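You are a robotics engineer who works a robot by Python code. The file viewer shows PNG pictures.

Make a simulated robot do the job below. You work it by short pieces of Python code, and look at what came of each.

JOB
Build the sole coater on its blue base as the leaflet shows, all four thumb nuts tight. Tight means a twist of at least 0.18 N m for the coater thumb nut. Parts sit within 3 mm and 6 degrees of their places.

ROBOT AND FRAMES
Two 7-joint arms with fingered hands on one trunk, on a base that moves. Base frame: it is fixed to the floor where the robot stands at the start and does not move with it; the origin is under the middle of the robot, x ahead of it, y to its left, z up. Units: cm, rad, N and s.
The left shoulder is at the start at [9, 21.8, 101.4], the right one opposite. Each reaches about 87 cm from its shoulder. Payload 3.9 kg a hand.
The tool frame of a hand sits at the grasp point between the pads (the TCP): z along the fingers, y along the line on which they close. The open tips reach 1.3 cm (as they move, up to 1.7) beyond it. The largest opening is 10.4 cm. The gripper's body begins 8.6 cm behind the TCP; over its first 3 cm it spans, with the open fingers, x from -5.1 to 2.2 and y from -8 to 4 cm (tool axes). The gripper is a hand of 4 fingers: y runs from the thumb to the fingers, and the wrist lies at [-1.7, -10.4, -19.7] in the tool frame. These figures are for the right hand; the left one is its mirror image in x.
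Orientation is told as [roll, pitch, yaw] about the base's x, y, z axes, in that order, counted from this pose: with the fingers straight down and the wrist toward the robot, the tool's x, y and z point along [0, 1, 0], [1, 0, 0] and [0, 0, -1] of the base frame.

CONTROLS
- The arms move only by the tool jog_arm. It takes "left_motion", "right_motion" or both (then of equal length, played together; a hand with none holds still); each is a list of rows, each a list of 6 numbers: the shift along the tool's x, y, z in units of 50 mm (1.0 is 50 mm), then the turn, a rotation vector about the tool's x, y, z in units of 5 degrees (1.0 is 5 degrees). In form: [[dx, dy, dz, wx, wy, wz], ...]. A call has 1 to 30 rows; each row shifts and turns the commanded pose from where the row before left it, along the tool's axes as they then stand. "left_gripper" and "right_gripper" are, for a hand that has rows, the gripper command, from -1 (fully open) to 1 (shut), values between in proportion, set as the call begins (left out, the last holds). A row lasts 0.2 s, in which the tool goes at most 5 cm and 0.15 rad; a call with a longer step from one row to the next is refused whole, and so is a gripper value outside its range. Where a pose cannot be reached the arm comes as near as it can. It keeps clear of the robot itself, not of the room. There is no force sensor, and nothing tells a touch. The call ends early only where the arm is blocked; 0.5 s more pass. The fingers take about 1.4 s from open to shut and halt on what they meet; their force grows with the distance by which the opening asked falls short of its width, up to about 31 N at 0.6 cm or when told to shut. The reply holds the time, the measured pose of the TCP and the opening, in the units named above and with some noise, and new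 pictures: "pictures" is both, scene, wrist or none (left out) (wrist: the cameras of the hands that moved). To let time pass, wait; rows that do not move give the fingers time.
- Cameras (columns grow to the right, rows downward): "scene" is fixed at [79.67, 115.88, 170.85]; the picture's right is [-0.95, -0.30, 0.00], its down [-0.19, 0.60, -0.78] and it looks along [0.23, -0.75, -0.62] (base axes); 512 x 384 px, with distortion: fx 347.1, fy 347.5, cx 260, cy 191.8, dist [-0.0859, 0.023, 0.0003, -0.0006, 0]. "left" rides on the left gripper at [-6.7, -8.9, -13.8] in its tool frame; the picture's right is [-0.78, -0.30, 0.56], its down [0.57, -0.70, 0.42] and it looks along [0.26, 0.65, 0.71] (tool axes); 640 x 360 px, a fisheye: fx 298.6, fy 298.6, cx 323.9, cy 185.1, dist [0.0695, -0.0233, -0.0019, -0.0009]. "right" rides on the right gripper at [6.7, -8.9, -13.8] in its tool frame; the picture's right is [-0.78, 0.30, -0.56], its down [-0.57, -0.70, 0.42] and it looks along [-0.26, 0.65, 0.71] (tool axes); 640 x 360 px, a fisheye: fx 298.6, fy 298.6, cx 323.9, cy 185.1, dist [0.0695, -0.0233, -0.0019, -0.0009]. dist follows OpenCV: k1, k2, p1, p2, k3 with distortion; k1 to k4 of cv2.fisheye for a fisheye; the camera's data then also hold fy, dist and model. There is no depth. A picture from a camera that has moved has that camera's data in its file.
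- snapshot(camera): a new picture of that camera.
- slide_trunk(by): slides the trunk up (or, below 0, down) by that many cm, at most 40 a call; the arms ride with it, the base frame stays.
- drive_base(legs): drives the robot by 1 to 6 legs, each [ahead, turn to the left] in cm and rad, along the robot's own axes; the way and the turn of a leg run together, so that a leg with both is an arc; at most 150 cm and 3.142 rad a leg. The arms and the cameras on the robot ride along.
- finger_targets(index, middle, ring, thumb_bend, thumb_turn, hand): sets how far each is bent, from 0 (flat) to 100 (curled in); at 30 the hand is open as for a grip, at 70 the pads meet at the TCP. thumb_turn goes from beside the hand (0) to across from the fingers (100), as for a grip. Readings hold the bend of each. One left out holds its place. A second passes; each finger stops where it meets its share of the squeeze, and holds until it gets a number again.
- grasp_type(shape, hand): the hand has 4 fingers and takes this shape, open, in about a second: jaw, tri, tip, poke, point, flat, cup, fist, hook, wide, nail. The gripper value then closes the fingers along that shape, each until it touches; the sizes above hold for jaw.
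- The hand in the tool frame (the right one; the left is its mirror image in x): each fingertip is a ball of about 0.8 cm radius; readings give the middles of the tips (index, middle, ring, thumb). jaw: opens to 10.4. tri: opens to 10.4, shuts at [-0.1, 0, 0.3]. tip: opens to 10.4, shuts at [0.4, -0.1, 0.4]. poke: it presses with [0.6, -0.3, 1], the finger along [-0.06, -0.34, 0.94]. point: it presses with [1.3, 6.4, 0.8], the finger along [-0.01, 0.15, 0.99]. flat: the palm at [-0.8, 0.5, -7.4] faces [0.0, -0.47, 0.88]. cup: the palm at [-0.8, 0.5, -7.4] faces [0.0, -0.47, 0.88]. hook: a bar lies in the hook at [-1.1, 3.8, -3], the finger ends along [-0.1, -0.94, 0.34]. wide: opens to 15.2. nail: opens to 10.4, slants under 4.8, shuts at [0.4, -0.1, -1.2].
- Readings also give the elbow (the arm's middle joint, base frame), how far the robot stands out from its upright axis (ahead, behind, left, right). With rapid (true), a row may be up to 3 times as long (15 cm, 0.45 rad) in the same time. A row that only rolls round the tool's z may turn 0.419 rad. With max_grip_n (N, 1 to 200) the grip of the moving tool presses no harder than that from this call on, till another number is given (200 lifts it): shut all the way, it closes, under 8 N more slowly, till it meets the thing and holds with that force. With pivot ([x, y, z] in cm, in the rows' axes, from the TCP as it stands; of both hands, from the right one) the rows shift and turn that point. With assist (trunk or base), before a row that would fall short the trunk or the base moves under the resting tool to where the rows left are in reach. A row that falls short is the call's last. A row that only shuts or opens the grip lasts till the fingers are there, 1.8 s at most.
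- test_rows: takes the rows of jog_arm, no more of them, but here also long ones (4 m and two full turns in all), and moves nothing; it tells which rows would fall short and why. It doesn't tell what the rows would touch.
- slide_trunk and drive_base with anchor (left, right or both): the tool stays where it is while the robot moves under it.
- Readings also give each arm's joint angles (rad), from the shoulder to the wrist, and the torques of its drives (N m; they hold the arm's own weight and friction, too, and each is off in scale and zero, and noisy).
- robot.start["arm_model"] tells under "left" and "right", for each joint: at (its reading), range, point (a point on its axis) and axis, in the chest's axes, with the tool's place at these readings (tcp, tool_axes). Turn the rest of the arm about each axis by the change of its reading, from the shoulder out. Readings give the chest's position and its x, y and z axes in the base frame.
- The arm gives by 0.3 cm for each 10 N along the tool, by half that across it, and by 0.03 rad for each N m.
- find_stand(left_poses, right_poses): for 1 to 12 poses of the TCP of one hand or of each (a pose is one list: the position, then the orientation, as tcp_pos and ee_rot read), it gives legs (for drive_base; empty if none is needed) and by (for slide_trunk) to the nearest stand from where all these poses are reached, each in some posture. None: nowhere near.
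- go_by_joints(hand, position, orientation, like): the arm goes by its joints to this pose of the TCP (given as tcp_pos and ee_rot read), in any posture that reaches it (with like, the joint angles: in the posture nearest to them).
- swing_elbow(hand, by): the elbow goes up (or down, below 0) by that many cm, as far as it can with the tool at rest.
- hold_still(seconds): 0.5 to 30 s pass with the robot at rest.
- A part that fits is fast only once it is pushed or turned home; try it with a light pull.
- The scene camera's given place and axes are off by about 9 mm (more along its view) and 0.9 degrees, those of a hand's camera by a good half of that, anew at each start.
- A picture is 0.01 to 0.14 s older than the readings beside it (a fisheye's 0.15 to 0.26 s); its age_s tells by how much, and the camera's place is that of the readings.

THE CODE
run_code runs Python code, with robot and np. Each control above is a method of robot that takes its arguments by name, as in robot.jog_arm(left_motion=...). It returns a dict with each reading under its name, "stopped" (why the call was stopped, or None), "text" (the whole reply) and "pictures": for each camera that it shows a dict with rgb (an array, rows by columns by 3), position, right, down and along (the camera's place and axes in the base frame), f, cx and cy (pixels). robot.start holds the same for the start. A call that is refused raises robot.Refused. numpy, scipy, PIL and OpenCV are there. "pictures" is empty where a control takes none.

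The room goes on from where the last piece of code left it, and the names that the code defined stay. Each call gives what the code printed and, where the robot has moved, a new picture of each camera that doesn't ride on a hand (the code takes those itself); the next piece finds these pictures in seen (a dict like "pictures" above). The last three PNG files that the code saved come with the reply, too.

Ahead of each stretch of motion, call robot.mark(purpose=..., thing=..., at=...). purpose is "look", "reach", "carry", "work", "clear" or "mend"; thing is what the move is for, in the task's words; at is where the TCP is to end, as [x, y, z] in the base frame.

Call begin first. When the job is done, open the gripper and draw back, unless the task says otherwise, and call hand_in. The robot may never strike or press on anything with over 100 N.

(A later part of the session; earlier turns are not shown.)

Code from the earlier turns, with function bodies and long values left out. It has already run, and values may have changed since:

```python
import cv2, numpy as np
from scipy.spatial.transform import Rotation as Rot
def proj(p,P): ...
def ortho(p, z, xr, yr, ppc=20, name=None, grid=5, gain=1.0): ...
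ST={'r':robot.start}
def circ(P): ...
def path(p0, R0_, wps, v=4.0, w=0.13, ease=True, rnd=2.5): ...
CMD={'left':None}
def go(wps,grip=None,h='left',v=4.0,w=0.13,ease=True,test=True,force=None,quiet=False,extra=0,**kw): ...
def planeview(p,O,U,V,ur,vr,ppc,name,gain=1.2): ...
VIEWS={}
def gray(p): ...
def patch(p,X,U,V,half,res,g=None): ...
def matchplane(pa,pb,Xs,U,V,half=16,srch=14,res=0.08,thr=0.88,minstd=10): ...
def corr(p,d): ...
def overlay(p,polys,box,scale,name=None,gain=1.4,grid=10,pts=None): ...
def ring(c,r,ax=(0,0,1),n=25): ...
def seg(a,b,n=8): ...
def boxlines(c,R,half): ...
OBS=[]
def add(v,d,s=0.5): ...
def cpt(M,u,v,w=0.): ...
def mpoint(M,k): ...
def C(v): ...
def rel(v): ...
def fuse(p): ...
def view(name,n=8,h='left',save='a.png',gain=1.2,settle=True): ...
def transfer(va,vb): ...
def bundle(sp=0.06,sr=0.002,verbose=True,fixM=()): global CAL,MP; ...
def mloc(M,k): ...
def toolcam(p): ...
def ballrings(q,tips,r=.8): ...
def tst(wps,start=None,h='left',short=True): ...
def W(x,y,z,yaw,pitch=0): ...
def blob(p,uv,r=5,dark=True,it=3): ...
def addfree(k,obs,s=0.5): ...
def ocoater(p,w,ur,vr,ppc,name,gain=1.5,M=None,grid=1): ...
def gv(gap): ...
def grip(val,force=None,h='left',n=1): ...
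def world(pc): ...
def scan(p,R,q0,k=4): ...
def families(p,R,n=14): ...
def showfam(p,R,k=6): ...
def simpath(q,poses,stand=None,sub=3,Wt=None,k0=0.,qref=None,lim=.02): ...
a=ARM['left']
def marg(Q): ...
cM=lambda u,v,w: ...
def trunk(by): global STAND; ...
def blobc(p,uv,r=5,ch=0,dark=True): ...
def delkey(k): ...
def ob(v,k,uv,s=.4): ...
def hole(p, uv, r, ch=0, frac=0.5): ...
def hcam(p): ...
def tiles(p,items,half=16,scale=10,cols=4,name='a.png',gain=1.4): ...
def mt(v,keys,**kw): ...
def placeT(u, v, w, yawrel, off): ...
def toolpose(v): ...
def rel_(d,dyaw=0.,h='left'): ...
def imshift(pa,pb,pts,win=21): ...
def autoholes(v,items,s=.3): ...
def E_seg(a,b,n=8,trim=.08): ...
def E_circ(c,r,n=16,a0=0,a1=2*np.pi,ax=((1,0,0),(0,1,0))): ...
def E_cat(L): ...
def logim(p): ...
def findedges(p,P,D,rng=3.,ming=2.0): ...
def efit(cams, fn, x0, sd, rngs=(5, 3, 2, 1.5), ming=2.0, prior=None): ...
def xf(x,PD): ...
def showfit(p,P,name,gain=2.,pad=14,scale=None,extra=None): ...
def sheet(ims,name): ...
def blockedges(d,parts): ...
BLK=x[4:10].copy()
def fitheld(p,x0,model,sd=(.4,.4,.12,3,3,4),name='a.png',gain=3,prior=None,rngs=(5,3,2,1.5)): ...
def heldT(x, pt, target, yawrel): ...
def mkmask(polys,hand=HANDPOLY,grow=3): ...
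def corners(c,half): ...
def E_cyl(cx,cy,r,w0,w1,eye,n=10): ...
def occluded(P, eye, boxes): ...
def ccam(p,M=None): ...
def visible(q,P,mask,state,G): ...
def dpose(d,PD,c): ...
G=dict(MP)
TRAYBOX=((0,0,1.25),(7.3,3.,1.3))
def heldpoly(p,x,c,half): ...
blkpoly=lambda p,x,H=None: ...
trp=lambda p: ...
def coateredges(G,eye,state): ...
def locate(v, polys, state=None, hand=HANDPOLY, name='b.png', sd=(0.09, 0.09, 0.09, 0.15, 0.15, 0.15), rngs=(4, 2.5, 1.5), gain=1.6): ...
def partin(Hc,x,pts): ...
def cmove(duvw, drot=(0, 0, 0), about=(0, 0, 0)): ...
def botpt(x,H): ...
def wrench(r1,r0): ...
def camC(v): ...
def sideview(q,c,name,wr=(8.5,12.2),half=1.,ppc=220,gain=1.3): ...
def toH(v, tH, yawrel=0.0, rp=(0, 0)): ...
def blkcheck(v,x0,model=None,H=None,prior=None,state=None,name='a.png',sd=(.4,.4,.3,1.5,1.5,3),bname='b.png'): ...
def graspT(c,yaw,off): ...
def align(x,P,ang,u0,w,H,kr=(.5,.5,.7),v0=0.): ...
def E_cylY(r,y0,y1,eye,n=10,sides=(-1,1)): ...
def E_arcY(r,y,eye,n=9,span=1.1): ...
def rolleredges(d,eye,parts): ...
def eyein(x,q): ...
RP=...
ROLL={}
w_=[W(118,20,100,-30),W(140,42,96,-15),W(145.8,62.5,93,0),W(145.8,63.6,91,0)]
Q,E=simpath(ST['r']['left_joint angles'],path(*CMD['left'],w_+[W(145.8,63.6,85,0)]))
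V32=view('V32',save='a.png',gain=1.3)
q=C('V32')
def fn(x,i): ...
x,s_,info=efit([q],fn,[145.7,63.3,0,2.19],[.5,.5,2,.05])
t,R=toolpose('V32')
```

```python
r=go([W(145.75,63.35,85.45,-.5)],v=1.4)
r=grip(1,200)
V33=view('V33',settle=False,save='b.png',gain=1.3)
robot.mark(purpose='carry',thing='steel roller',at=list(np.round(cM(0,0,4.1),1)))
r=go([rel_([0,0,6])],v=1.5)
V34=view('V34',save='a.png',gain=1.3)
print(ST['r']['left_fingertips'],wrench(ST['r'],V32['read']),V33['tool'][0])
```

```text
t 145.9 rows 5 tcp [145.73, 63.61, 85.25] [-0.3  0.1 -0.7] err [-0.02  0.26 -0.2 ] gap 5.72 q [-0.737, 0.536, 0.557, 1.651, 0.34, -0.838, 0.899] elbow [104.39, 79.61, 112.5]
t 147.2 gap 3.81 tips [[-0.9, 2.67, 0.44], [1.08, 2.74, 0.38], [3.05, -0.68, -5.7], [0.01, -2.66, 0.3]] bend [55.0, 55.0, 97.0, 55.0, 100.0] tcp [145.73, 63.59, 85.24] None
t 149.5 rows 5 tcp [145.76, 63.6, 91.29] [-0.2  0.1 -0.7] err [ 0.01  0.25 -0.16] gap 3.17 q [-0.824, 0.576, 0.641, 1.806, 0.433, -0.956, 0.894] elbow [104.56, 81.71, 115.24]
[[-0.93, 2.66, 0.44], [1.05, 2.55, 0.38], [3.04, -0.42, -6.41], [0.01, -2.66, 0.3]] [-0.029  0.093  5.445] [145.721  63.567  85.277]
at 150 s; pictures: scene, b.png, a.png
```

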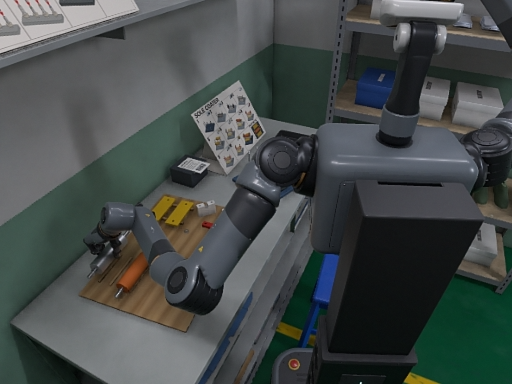

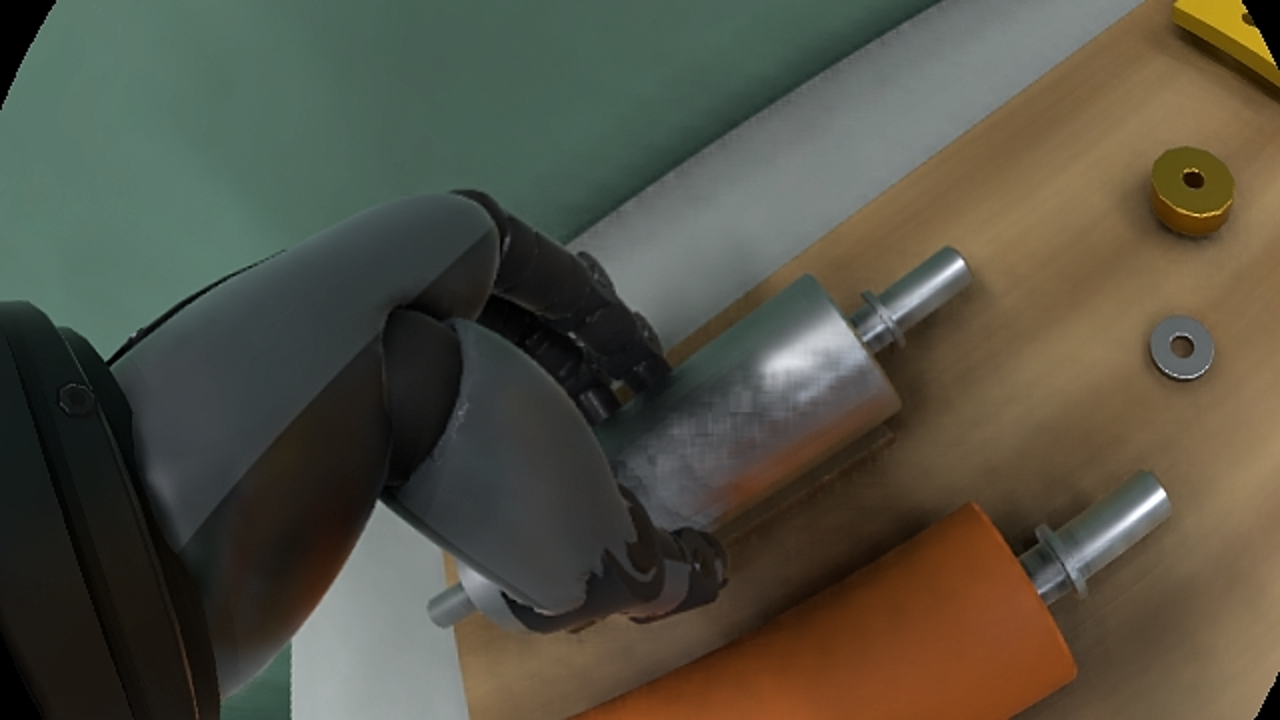

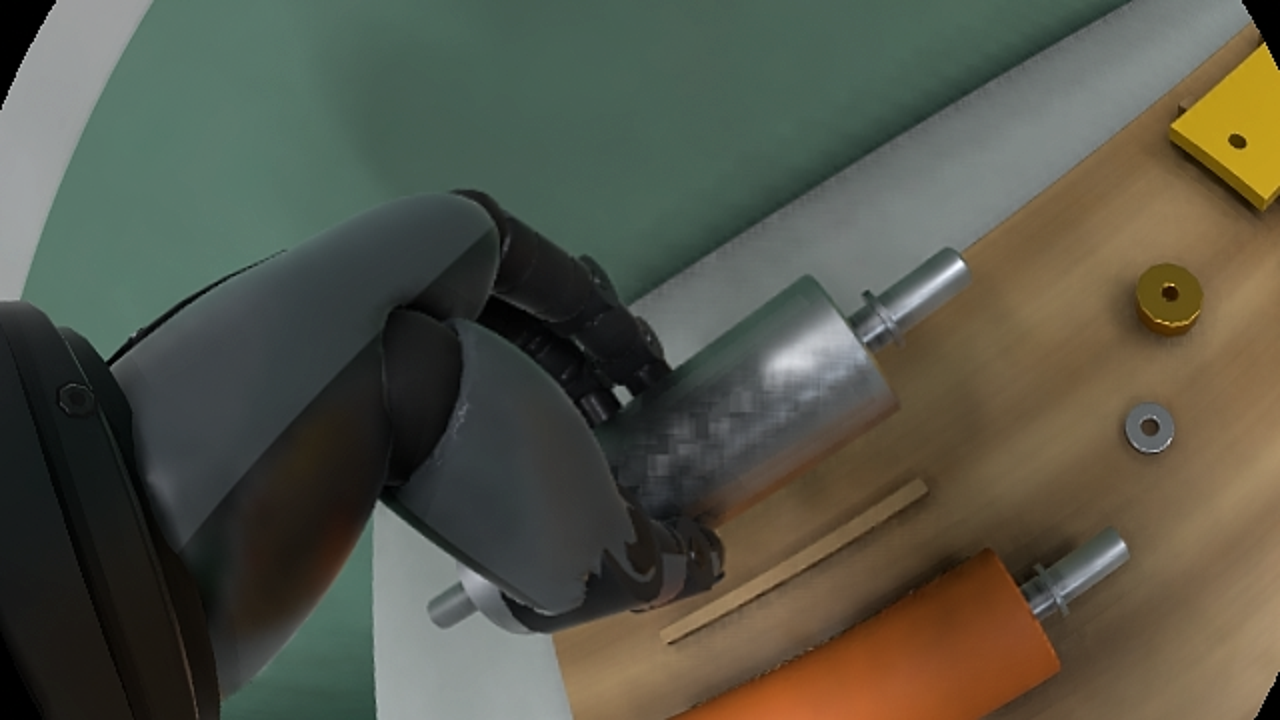

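```python
def rollmodel(d,eye):
    rb,lb,rs,ls=d
    return E_cat([E_cylY(rb,-lb+.3,-2,eye,10),E_arcY(rb,-lb,eye,12,1.15),E_cylY(rs,-ls+.25,-8,eye,6),E_arcY(rs,-ls,eye,5,.9),E_cylY(rs,8.9,ls-.3,eye,4),E_arcY(rs,ls,eye,6,1.0)])
def fitroll(p,x0,d,free=False,name='b.png',sdz=.08,rngs=(3,2,1.3)):
    q=hcam(p)
    def fn(x,i):
        pose=np.r_[x[:4],0,x[4]];return xf(pose,rollmodel(x[5:9],eyein(pose,q)))
    e=[.03,.15,.02,.2] if free else [1e-3]*4
    x,s_,info=efit([q],fn,np.r_[x0,d],[.3,.3,sdz,1.5,2]+e,rngs=rngs);print('roller',x,s_,info)
    if name: showfit(q,fn(x,0)[0],name,1.5)
    return x[:5],x[5:9]
xr0,RD=fitroll(V33,[.03,-.24,-.1,0,0],[2.2,6.5,.59,10.],True,name='a.png',sdz=.03)
xr,_=fitroll(V34,xr0,RD)
ortho(hcam(V34),xr[2],(-4,4),(-11.5,11.5),60,'c.png',1,1.4)
```

```text
roller [-0.031 -0.128 -0.104  0.671  0.289  2.191  6.474  0.59   9.902] [0.02  0.063 0.029 0.499 0.321 0.01  0.077 0.007 0.045] n 63/63 med 0.11
roller [-0.017 -0.119 -0.152  0.865  0.402  2.19   6.474  0.59   9.903] [0.015 0.008 0.021 0.14  0.098 0.001 0.001 0.001 0.001] n 61/63 med 0.12
at 150 s; pictures: a.png, b.png, c.png
```

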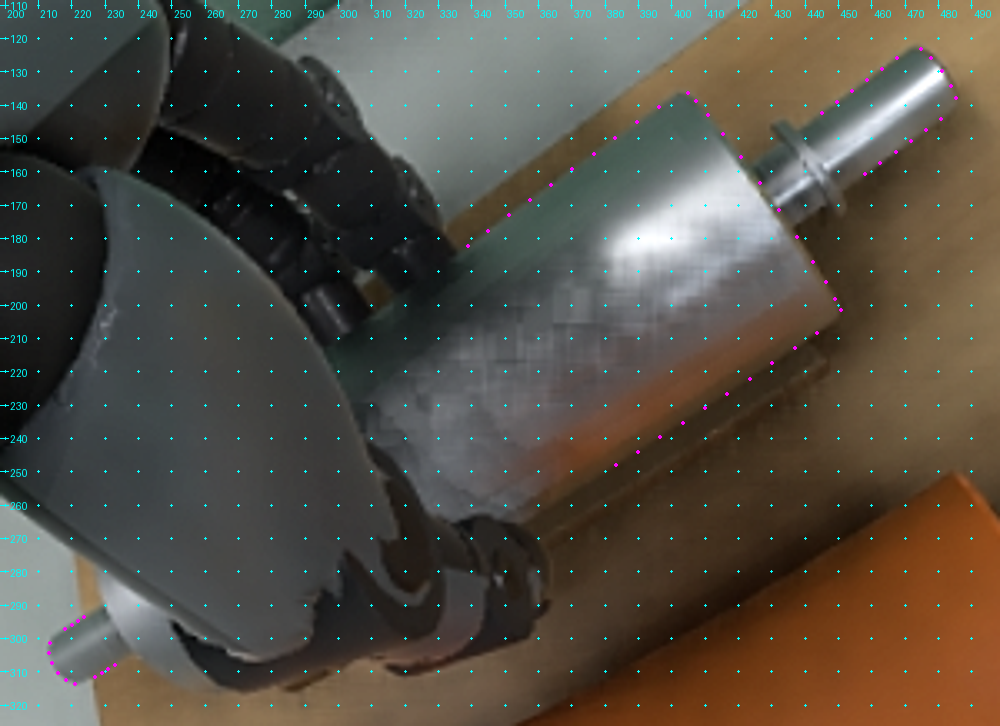

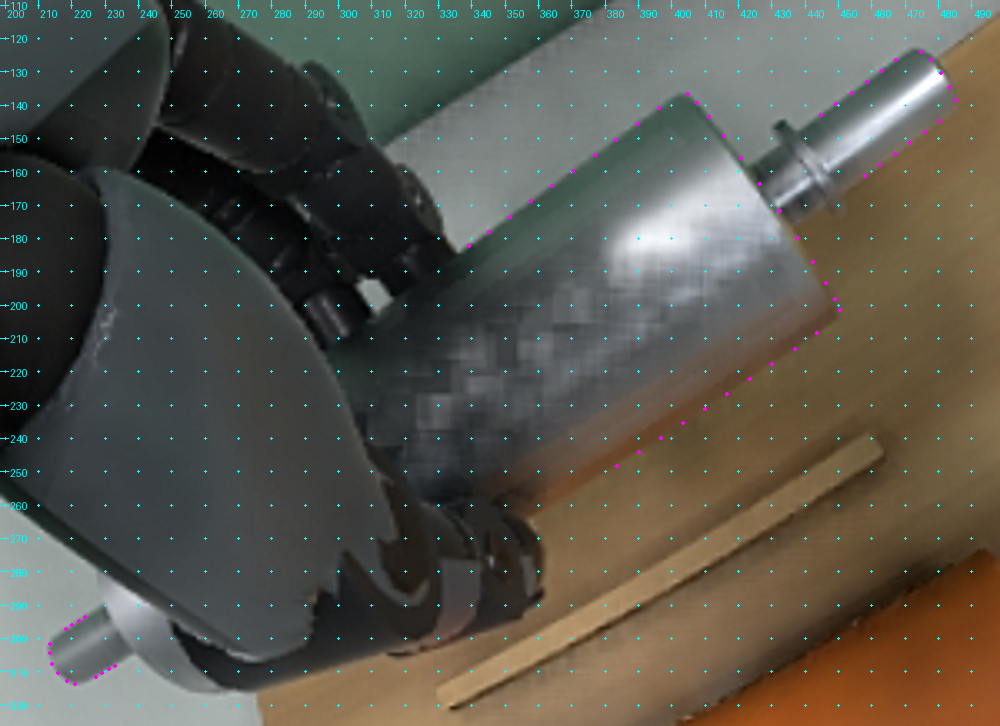

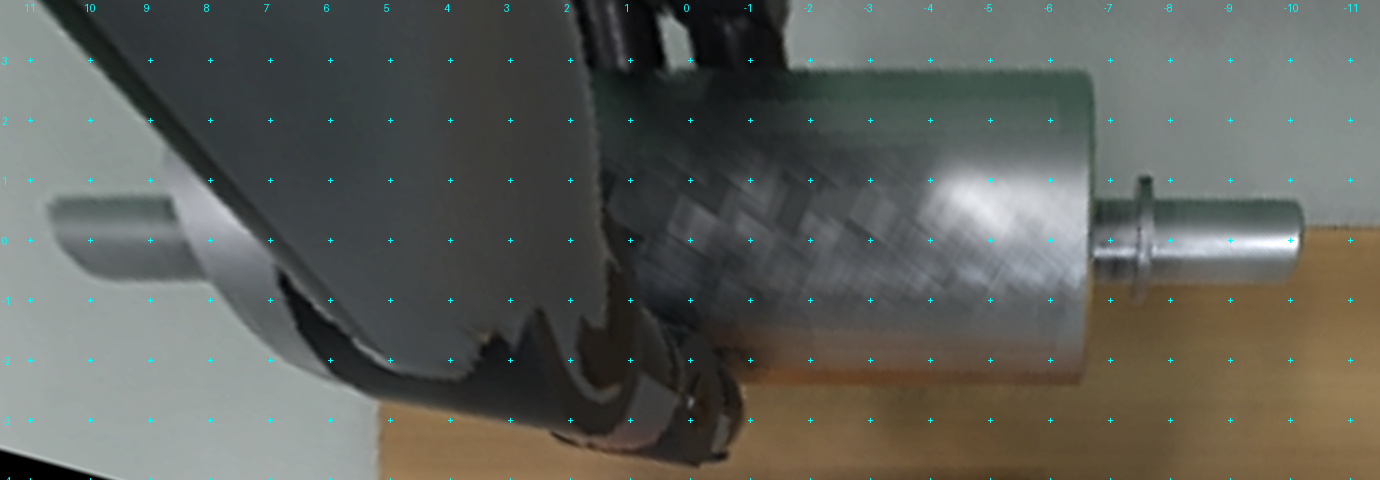

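```python
STATE={'boxes':[TRAYBOX,((G['sa'],0,2.2),(1.1,3.5,2.35)),((-G['sa'],0,2.2),(1.1,3.5,2.35))],('stud',1):4.5,('stud',-1):4.5}
def rx(x): return np.r_[x[:4],0,x[4]]
tg=lambda w: heldT(rx(xr),(0,0,0),cM(0,0,w),-90)
w_=[W(143,45,97,-22),W(124,17,100.5,-85),tg(16),tg(13),tg(6.0)]
Q,E=simpath(ST['r']['left_joint angles'],path(*CMD['left'],w_));print(marg(Q),E.max(),min(world(a.fk(x)[2][3])[2] for x in Q),world(a.fk(Q[-1])[2][3]),Q[-1])
r=go(w_[:3],v=3.5,w=.12)
r=go(w_[3:],v=2.2)
V35=view('V35',save='a.png',gain=1.5)
```

```text
(np.float64(0.34000836747981733), np.int64(1)) 1.83376018796203e-08 114.13017661642327 [115.423  45.793 114.13 ] [ 0.558  0.742 -0.542  1.332  1.193 -0.953 -0.463]
t 155.5 rows 22 tcp [112.82, 2.77, 99.8] [  -0.8    0.2 -118.1] err [-0.09 -0.04 -0.13] gap 3.14 q [0.602, 0.86, -0.475, 1.532, 1.222, -1.114, -0.314] elbow [117.99, 46.3, 117.25]
t 157.1 rows 6 tcp [112.89, 2.99, 89.69] [  -0.9    0.2 -118.1] err [-0.02  0.18 -0.24] gap 3.14 q [0.552, 0.745, -0.543, 1.346, 1.185, -0.953, -0.454] elbow [115.47, 46.02, 114.01]
at 158 s; pictures: scene, a.png
```

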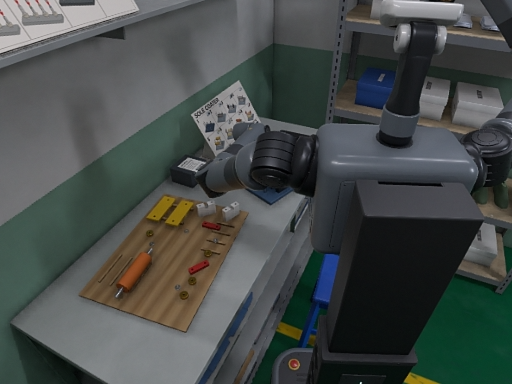

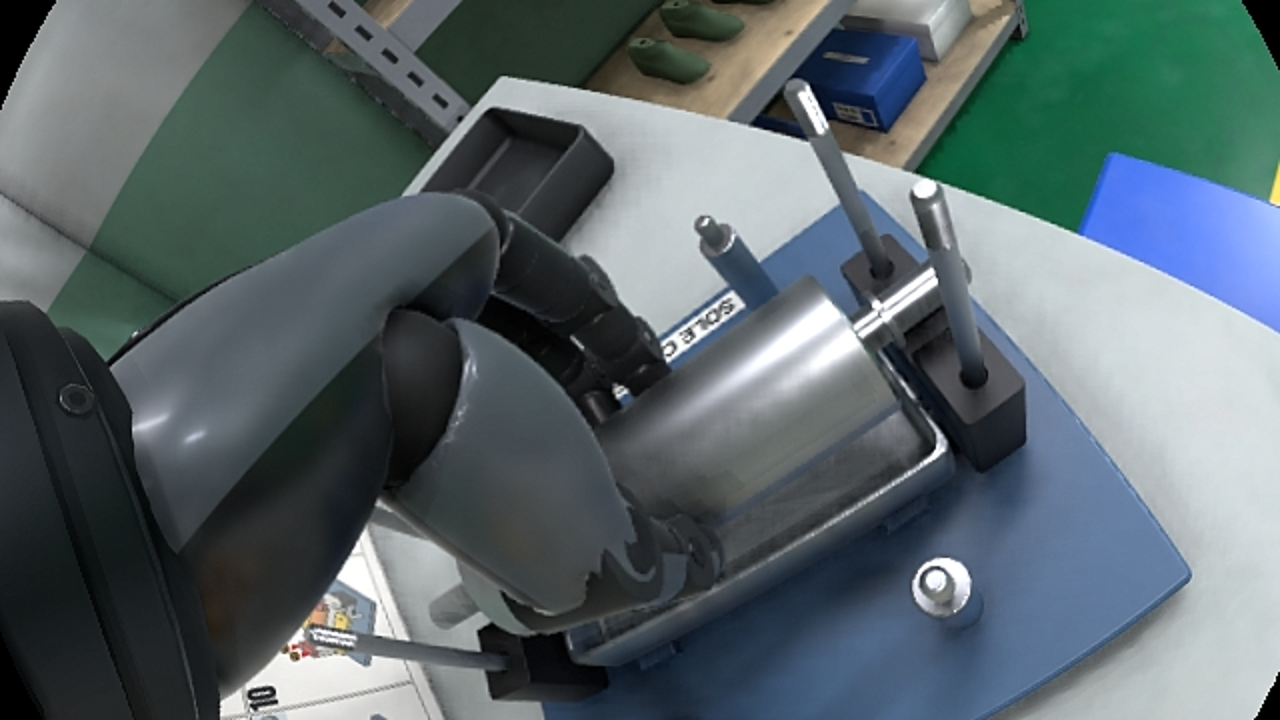

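```python
def rollpolys(p,x,d=None):
    d=RD if d is None else d;q=hcam(p);X=rx(x)
    return [proj(q,xf(X,E_cat([E_circ((0,s*l,0),r_,16,ax=((1,0,0),(0,0,1))) for s in(-1,1)]))[0]) for r_,l in((d[0]+.1,d[1]+.1),(.95,d[3]+.1))]
def rollcheck(v,x0,d=None,name='a.png'):
    d=RD if d is None else d
    x,_=fitroll(VIEWS[v],x0,d,name=name,rngs=(2,1.3));Hc=locate(v,rollpolys(VIEWS[v],x,d))
    P,ang=partin(Hc,rx(x),[(0,-8.68,0),(0,8.68,0),(0,0,0)]);print('axle at near, far block, centre\n',P,'hand',Hc[0]);return x,P
xr2,P=rollcheck('V35',xr)
q=camC('V35');m_=blockedges(BLK,[('top',1),('v',1,1),('v',-1,1),('be',1)])
x,s_,info=efit([q],lambda x,i:xf(x,m_),[-G['sa'],0,4.42,0,0,0],(.1,.1,.2,.3,.3,1));print('near block',x,s_,info)
ortho(q,4.42,(-12,-3),(-5,5),90,'c.png',1,2)
```

```text
roller [-0.031 -0.133 -0.159  0.697  0.557  2.19   6.474  0.59   9.903] [0.017 0.008 0.025 0.163 0.113 0.001 0.001 0.001 0.001] n 59/63 med 0.23
base shift [ 0.016 -0.002 -0.13  -0.137 -0.092  0.075] sd [0.009 0.011 0.044 0.1   0.082 0.08 ] n 93/93 med 0.17
axle at near, far block, centre
 [[-8.783  0.133  5.981]
 [ 8.577  0.181  5.93 ]
 [-0.103  0.157  5.955]] hand [0.033 0.124 6.112]
near block [-8.66   0.055  4.523  0.074 -0.237 -0.296] [0.024 0.028 0.069 0.198 0.263 0.409] n 65/68 med 0.31
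at 158 s; pictures: a.png, b.png, c.png
```

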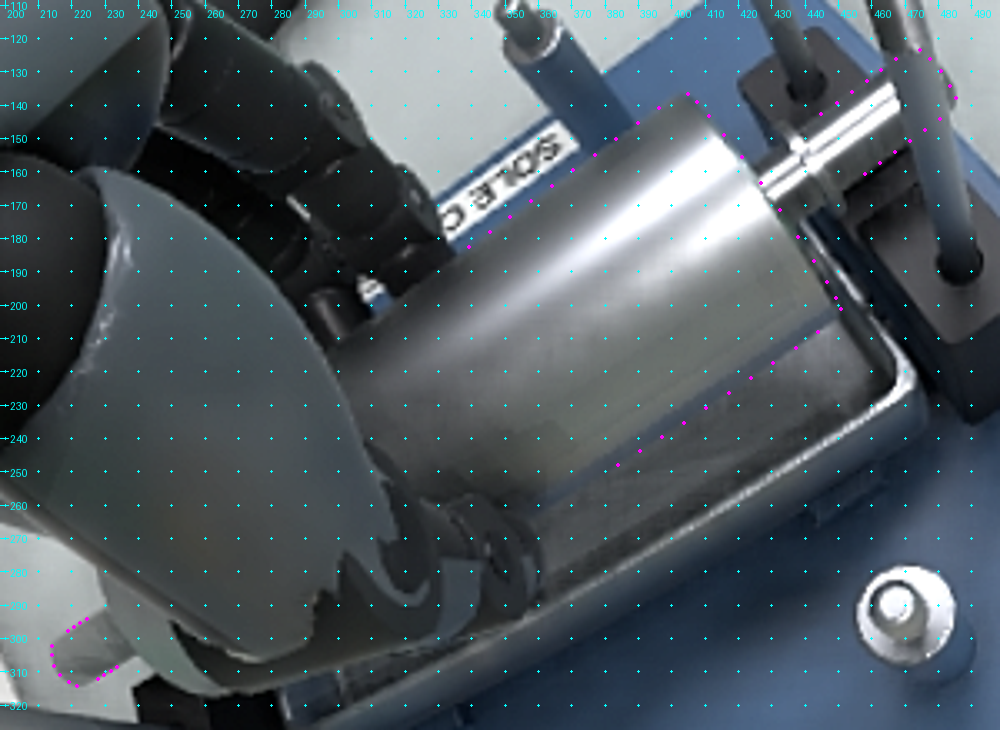

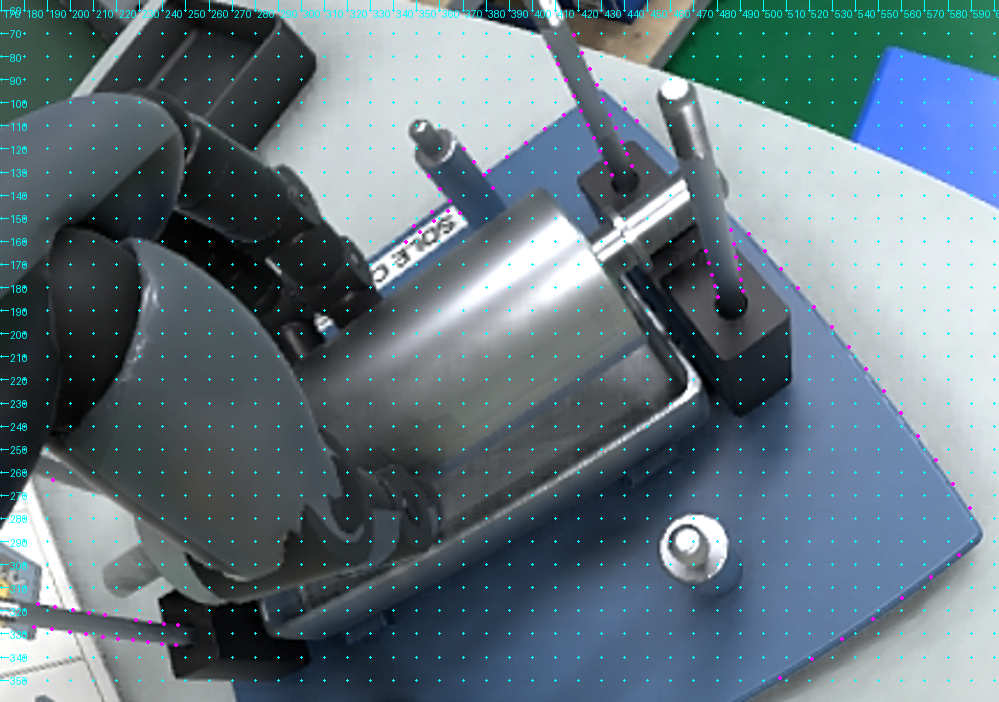

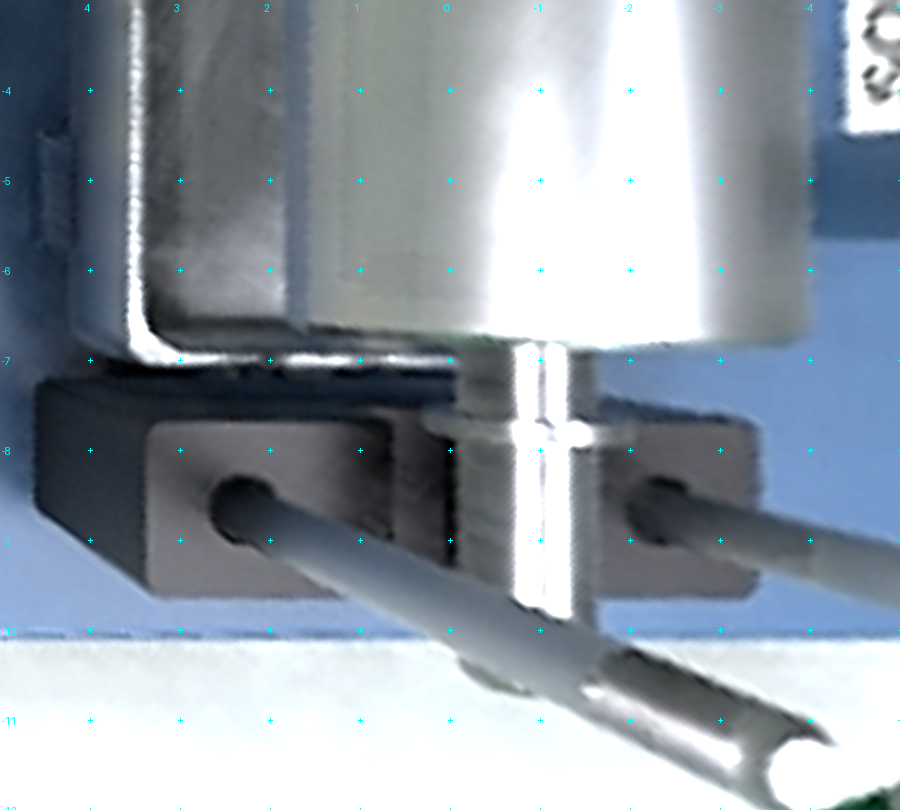

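```python
r=go([cmove((.12,-.13,-.35)),cmove((.12,-.13,-1.3))],v=.35)
V36=view('V36',save=None)
xr2,P=rollcheck('V36',xr,name=None);print(wrench(ST['r'],V35['read']))
ortho(camC('V36'),4.52,(-12,-3),(-5,5),90,'c.png',1,2)
```

```text
t 159.0 rows 5 tcp [112.75, 2.94, 88.46] [  -0.8    0.2 -118.1] err [-0.2   0.3  -0.17] gap 3.14 q [0.555, 0.724, -0.553, 1.307, 1.183, -0.932, -0.476] elbow [115.16, 46.0, 113.56]
roller [-0.034 -0.134 -0.167  0.776  0.69   2.191  6.474  0.59   9.902] [0.015 0.008 0.021 0.14  0.099 0.001 0.001 0.001 0.001] n 60/63 med 0.14
base shift [-0.118 -0.047 -0.064 -0.212 -0.088  0.071] sd [0.008 0.012 0.041 0.095 0.072 0.074] n 98/98 med 0.14
axle at near, far block, centre
 [[-8.703 -0.015  4.684]
 [ 8.657  0.073  4.648]
 [-0.023  0.029  4.666]] hand [ 0.114 -0.007  4.831]
[-0.8   -1.874 -1.32 ]
at 159 s; pictures: scene, b.png, c.png
```

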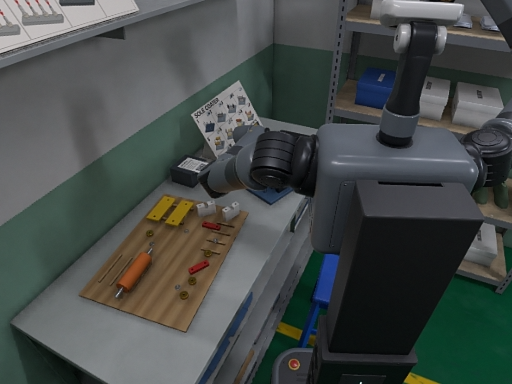

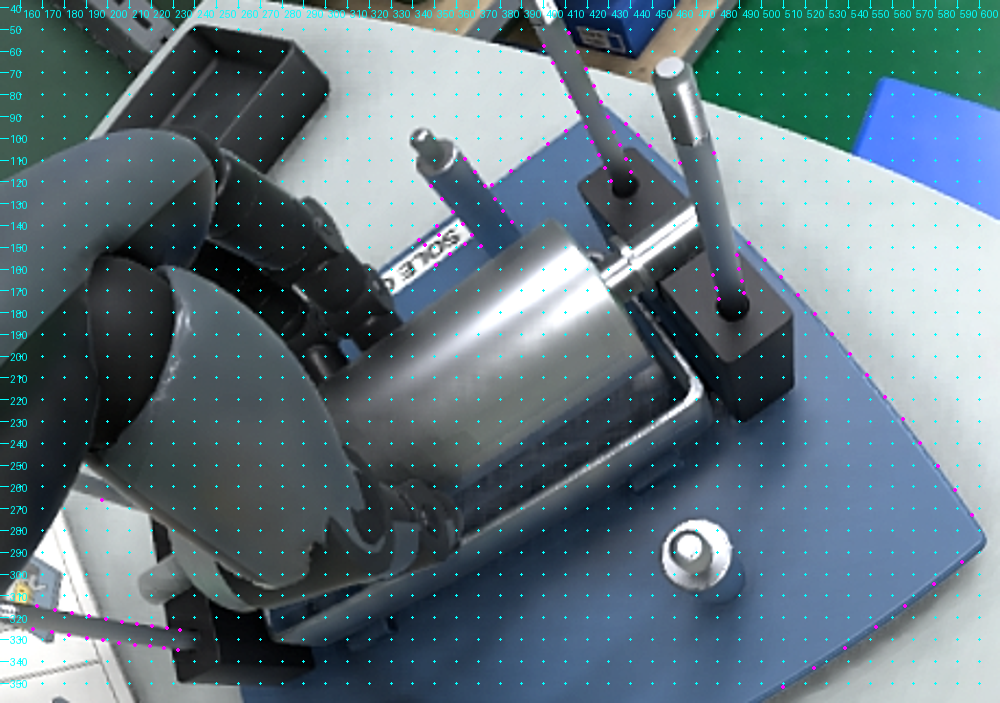

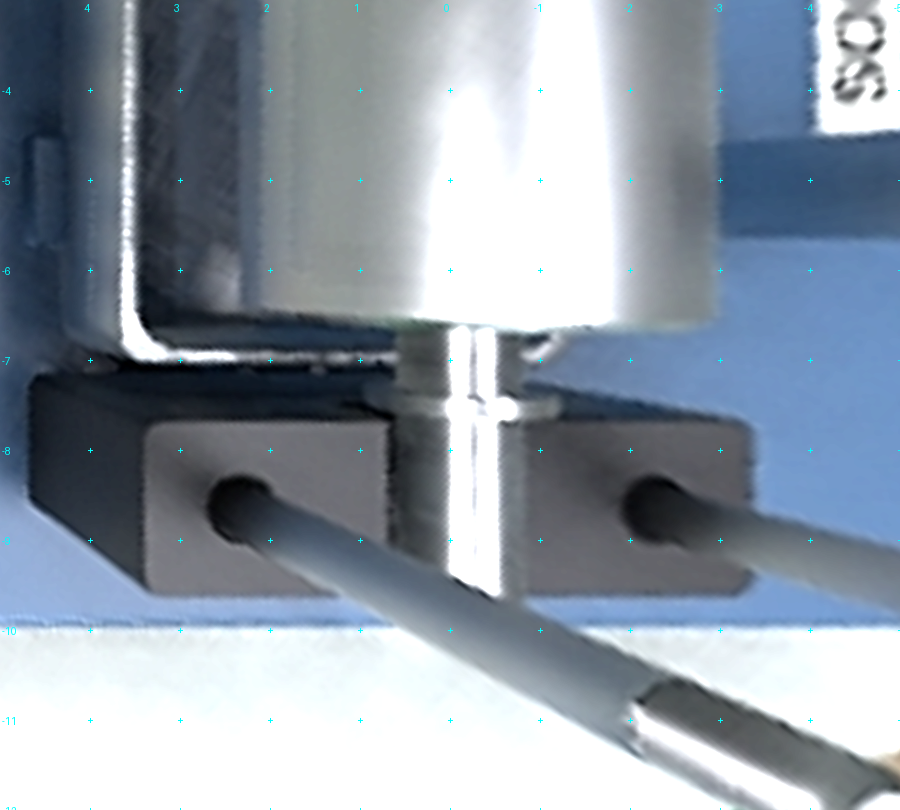

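```python
r=go([cmove((0.02,-.02,-.8))],v=.3)
V37=view('V37',save=None)
xr2,P=rollcheck('V37',xr,name=None);print(wrench(ST['r'],V36['read']))
if P[:,2].max()<4.15:
    robot.mark(purpose='clear',thing='steel roller',at=list(np.round(CMD['left'][0]+[0,0,12],1)))
    r=grip(gv(5.8))
    V38=view('V38',save='c.png',gain=1.5,settle=False)
    xr3,P=rollcheck('V38',xr2,name='a.png')
```

```text
t 160.6 rows 4 tcp [113.02, 2.82, 87.63] [  -0.8    0.2 -118.1] err [ 0.06  0.21 -0.2 ] gap 3.15 q [0.559, 0.71, -0.557, 1.276, 1.189, -0.92, -0.497] elbow [114.67, 45.28, 113.57]
roller [-0.036 -0.133 -0.146  1.016  0.611  2.191  6.474  0.59   9.903] [0.017 0.009 0.023 0.155 0.132 0.001 0.001 0.001 0.001] n 51/63 med 0.19
base shift [ 0.064 -0.003 -0.092 -0.111 -0.078  0.041] sd [0.008 0.013 0.041 0.101 0.069 0.075] n 97/97 med 0.18
axle at near, far block, centre
 [[-8.679 -0.039  3.874]
 [ 8.68   0.045  3.898]
 [ 0.001  0.003  3.886]] hand [ 0.136 -0.035  4.029]
[ 0.723  0.257 -2.071]
t 162.6 gap 6.01 tips [[-0.99, 3.71, 0.4], [1.07, 3.68, 0.45], [3.04, -0.58, -5.46], [0.03, -3.81, 0.36]] bend [47.0, 47.0, 96.0, 47.0, 100.0] tcp [112.84, 2.88, 87.58] None
roller [ 0.004 -0.082 -0.143  1.112  0.817  2.191  6.474  0.59   9.902] [0.017 0.008 0.024 0.156 0.133 0.001 0.001 0.001 0.001] n 52/63 med 0.16
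base shift [-0.    -0.038 -0.055  0.029 -0.128 -0.144] sd [0.005 0.006 0.026 0.073 0.068 0.047] n 99/99 med 0.13
axle at near, far block, centre
 [[-8.701 -0.088  3.765]
 [ 8.658  0.097  3.824]
 [-0.022  0.005  3.795]] hand [0.063 0.008 3.937]
at 163 s; pictures: scene, c.png, a.png, b.png
```

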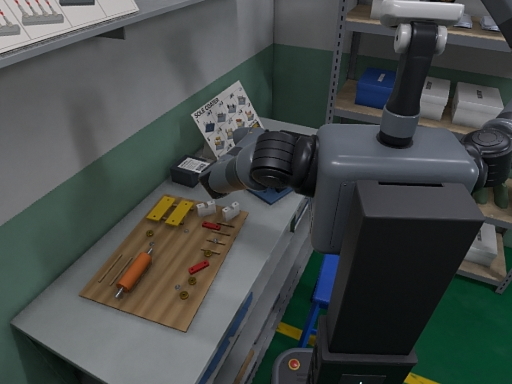

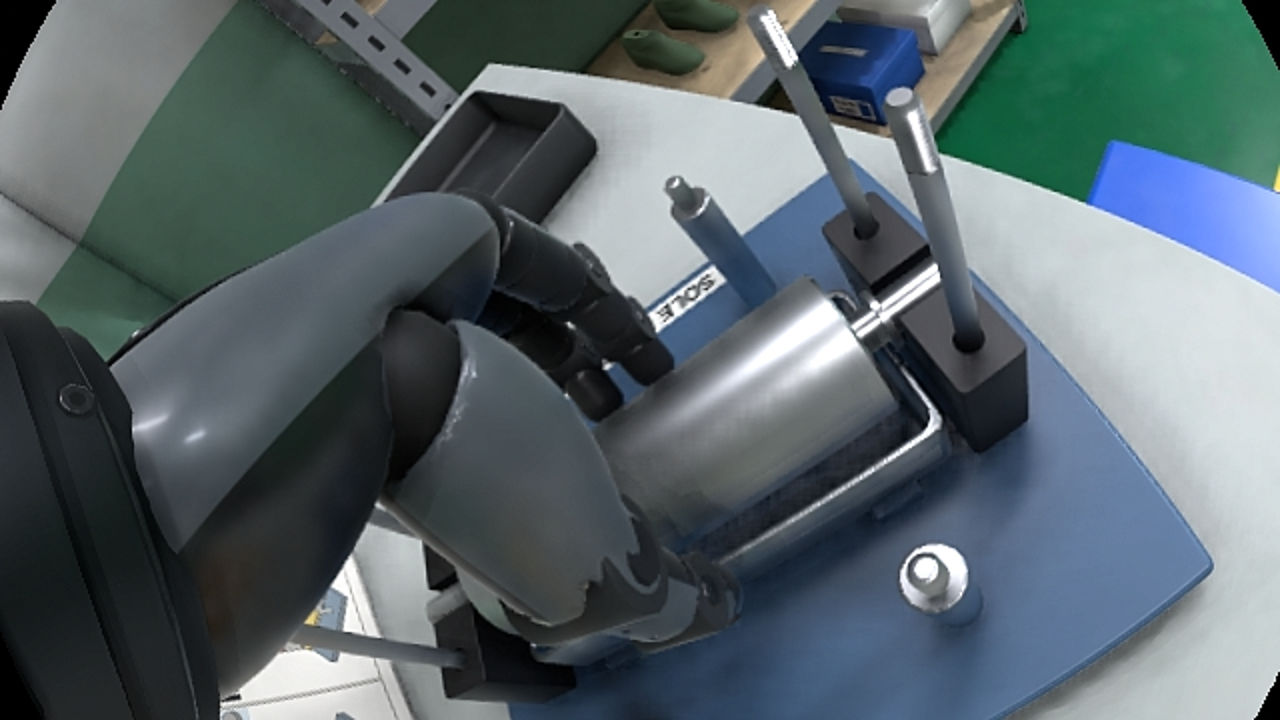

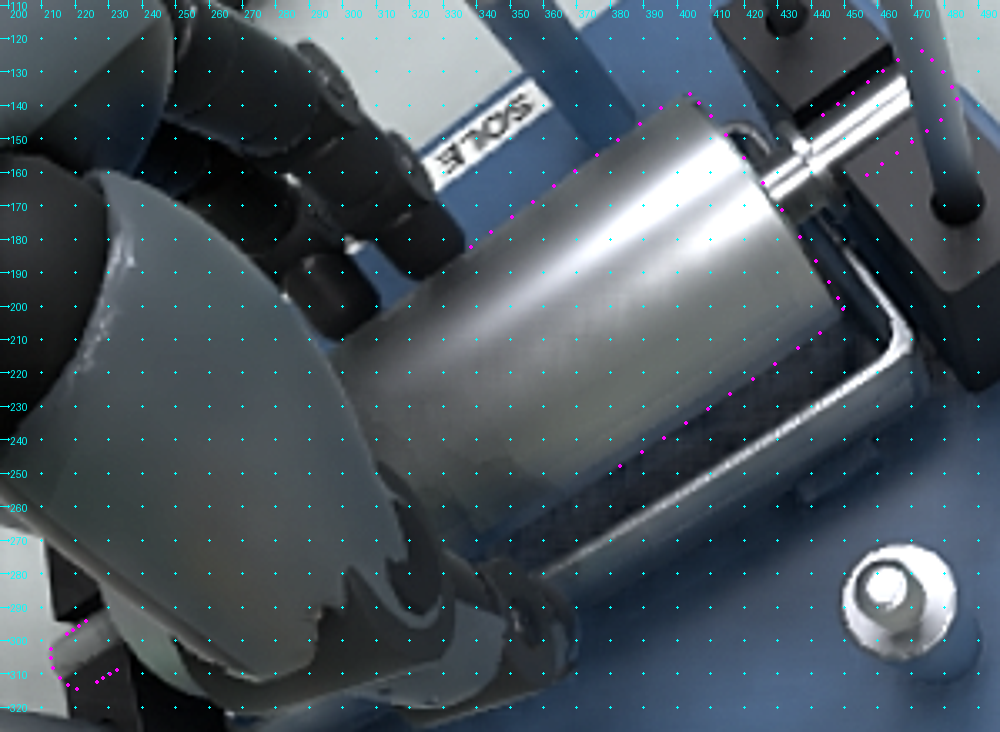

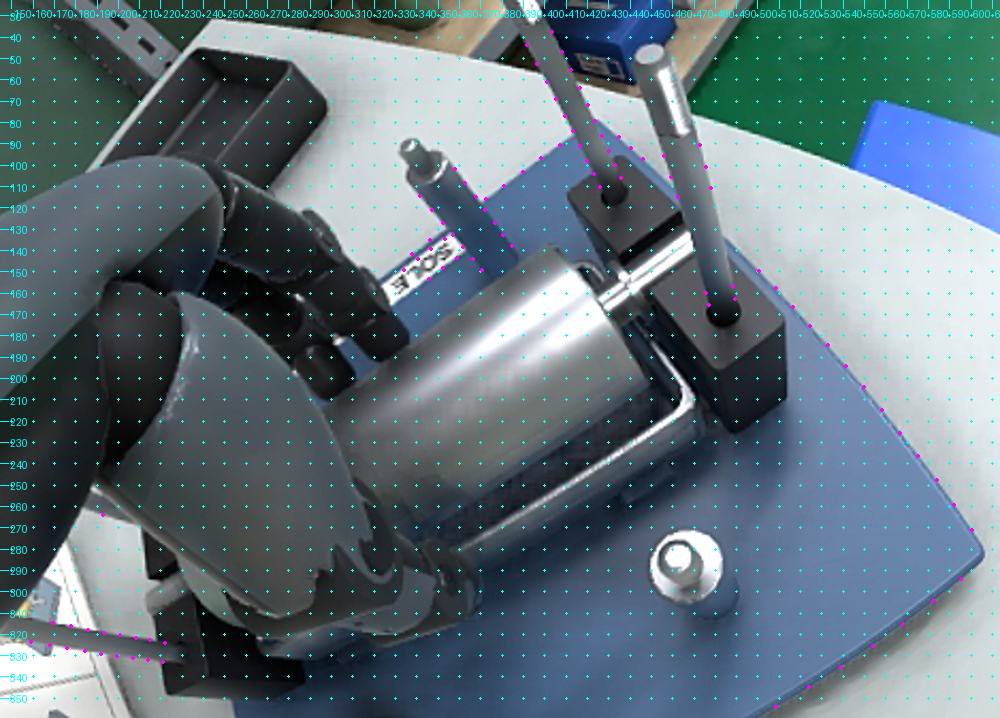

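```python
r=go([rel_([0,0,12])],v=3.5)
robot.mark(purpose='reach',thing='first yellow plate',at=[138,33.6,84.8])
w_=[W(124,18,99.5,-70),W(137,32,93,-5),W(137.9,33.65,89.5,-.7)]
Q,E=simpath(ST['r']['left_joint angles'],path(*CMD['left'],w_+[W(138,33.6,84.7,0)]));print(marg(Q),E.max(),min(world(a.fk(x)[2][3])[2] for x in Q),world(a.fk(Q[-1])[2][3]),Q[-1])
r=go(w_,grip=gv(6.4))
V39=view('V39',save='a.png',gain=1.3)
def plateedges(d,parts):
    Wd,L_,Hh,hy,hr=d;E=[]
    for pt in parts:
        if pt[0]=='side': E.append(E_seg((pt[1]*Wd,pt[2],0),(pt[1]*Wd,pt[3],0),10))
        if pt[0]=='sideb': E.append(E_seg((pt[1]*Wd,pt[2],-Hh),(pt[1]*Wd,pt[3],-Hh),10))
        if pt[0]=='end': E.append(E_seg((-Wd,pt[1]*L_,0),((pt[2] if len(pt)>2 else Wd),pt[1]*L_,0),10))
        if pt[0]=='endb': E.append(E_seg((-Wd,pt[1]*L_,-Hh),(Wd,pt[1]*L_,-Hh),10))
        if pt[0]=='hole': E.append(E_circ((0,pt[1]*hy,0),hr,14))
    return E_cat(E)
pv={'V11':[('side',1,-6.4,6.4),('side',-1,-6.4,6.4),('end',1),('end',-1),('endb',1),('hole',1),('hole',-1)],'V3':[('side',1,-6.4,6.4),('side',-1,-6.4,6.4),('sideb',-1,-6.4,6.4),('end',1),('endb',1),('hole',1),('hole',-1)],'V39':[('side',1,-6.4,0),('side',-1,-6.4,-2),('sideb',-1,-6.4,-2),('end',-1),('hole',-1)]}
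vs=list(pv);cams=[C(v) for v in vs]
fn=lambda x,i: xf(np.r_[x[:3],0,0,x[3]],plateedges(x[4:9],pv[vs[i]]))
x,s_,info=efit(cams,fn,[138.04,33.65,84.75,-.6,2.7,6.6,.78,4.99,.37],[.3,.3,.2,1,.3,.3,.2,.05,.05],rngs=(4,2.5,1.5));print(x,s_,info)
sheet([showfit(cams[i],fn(x,i)[0],None,1.2,scale=3.5) for i in range(3)],'b.png')
```

```text
t 164.2 rows 5 tcp [112.86, 2.97, 99.76] [  -0.8    0.2 -118.1] err [-0.1   0.36 -0.07] gap 5.99 q [0.595, 0.85, -0.463, 1.529, 1.213, -1.121, -0.321] elbow [117.63, 46.25, 116.88]
(np.float64(0.4942219339304277), np.int64(4)) 7.035789588698227e-09 109.39657362590745 [112.756  66.365 109.397] [-0.215  0.73  -0.042  1.625  0.064 -1.27   1.493]
t 168.2 rows 18 tcp [138.18, 33.79, 89.34] [-0.3  0.2 -0.9] err [ 0.28  0.14 -0.16] gap 6.57 q [-0.251, 0.777, 0.028, 1.752, 0.131, -1.356, 1.443] elbow [113.79, 67.52, 110.85]
[138.049  33.672  84.769  -0.592   2.59    6.588   0.742   4.991   0.399] [0.007 0.009 0.012 0.073 0.006 0.009 0.019 0.011 0.007] n 210/210 med 0.10
at 169 s; pictures: scene, a.png, b.png
```

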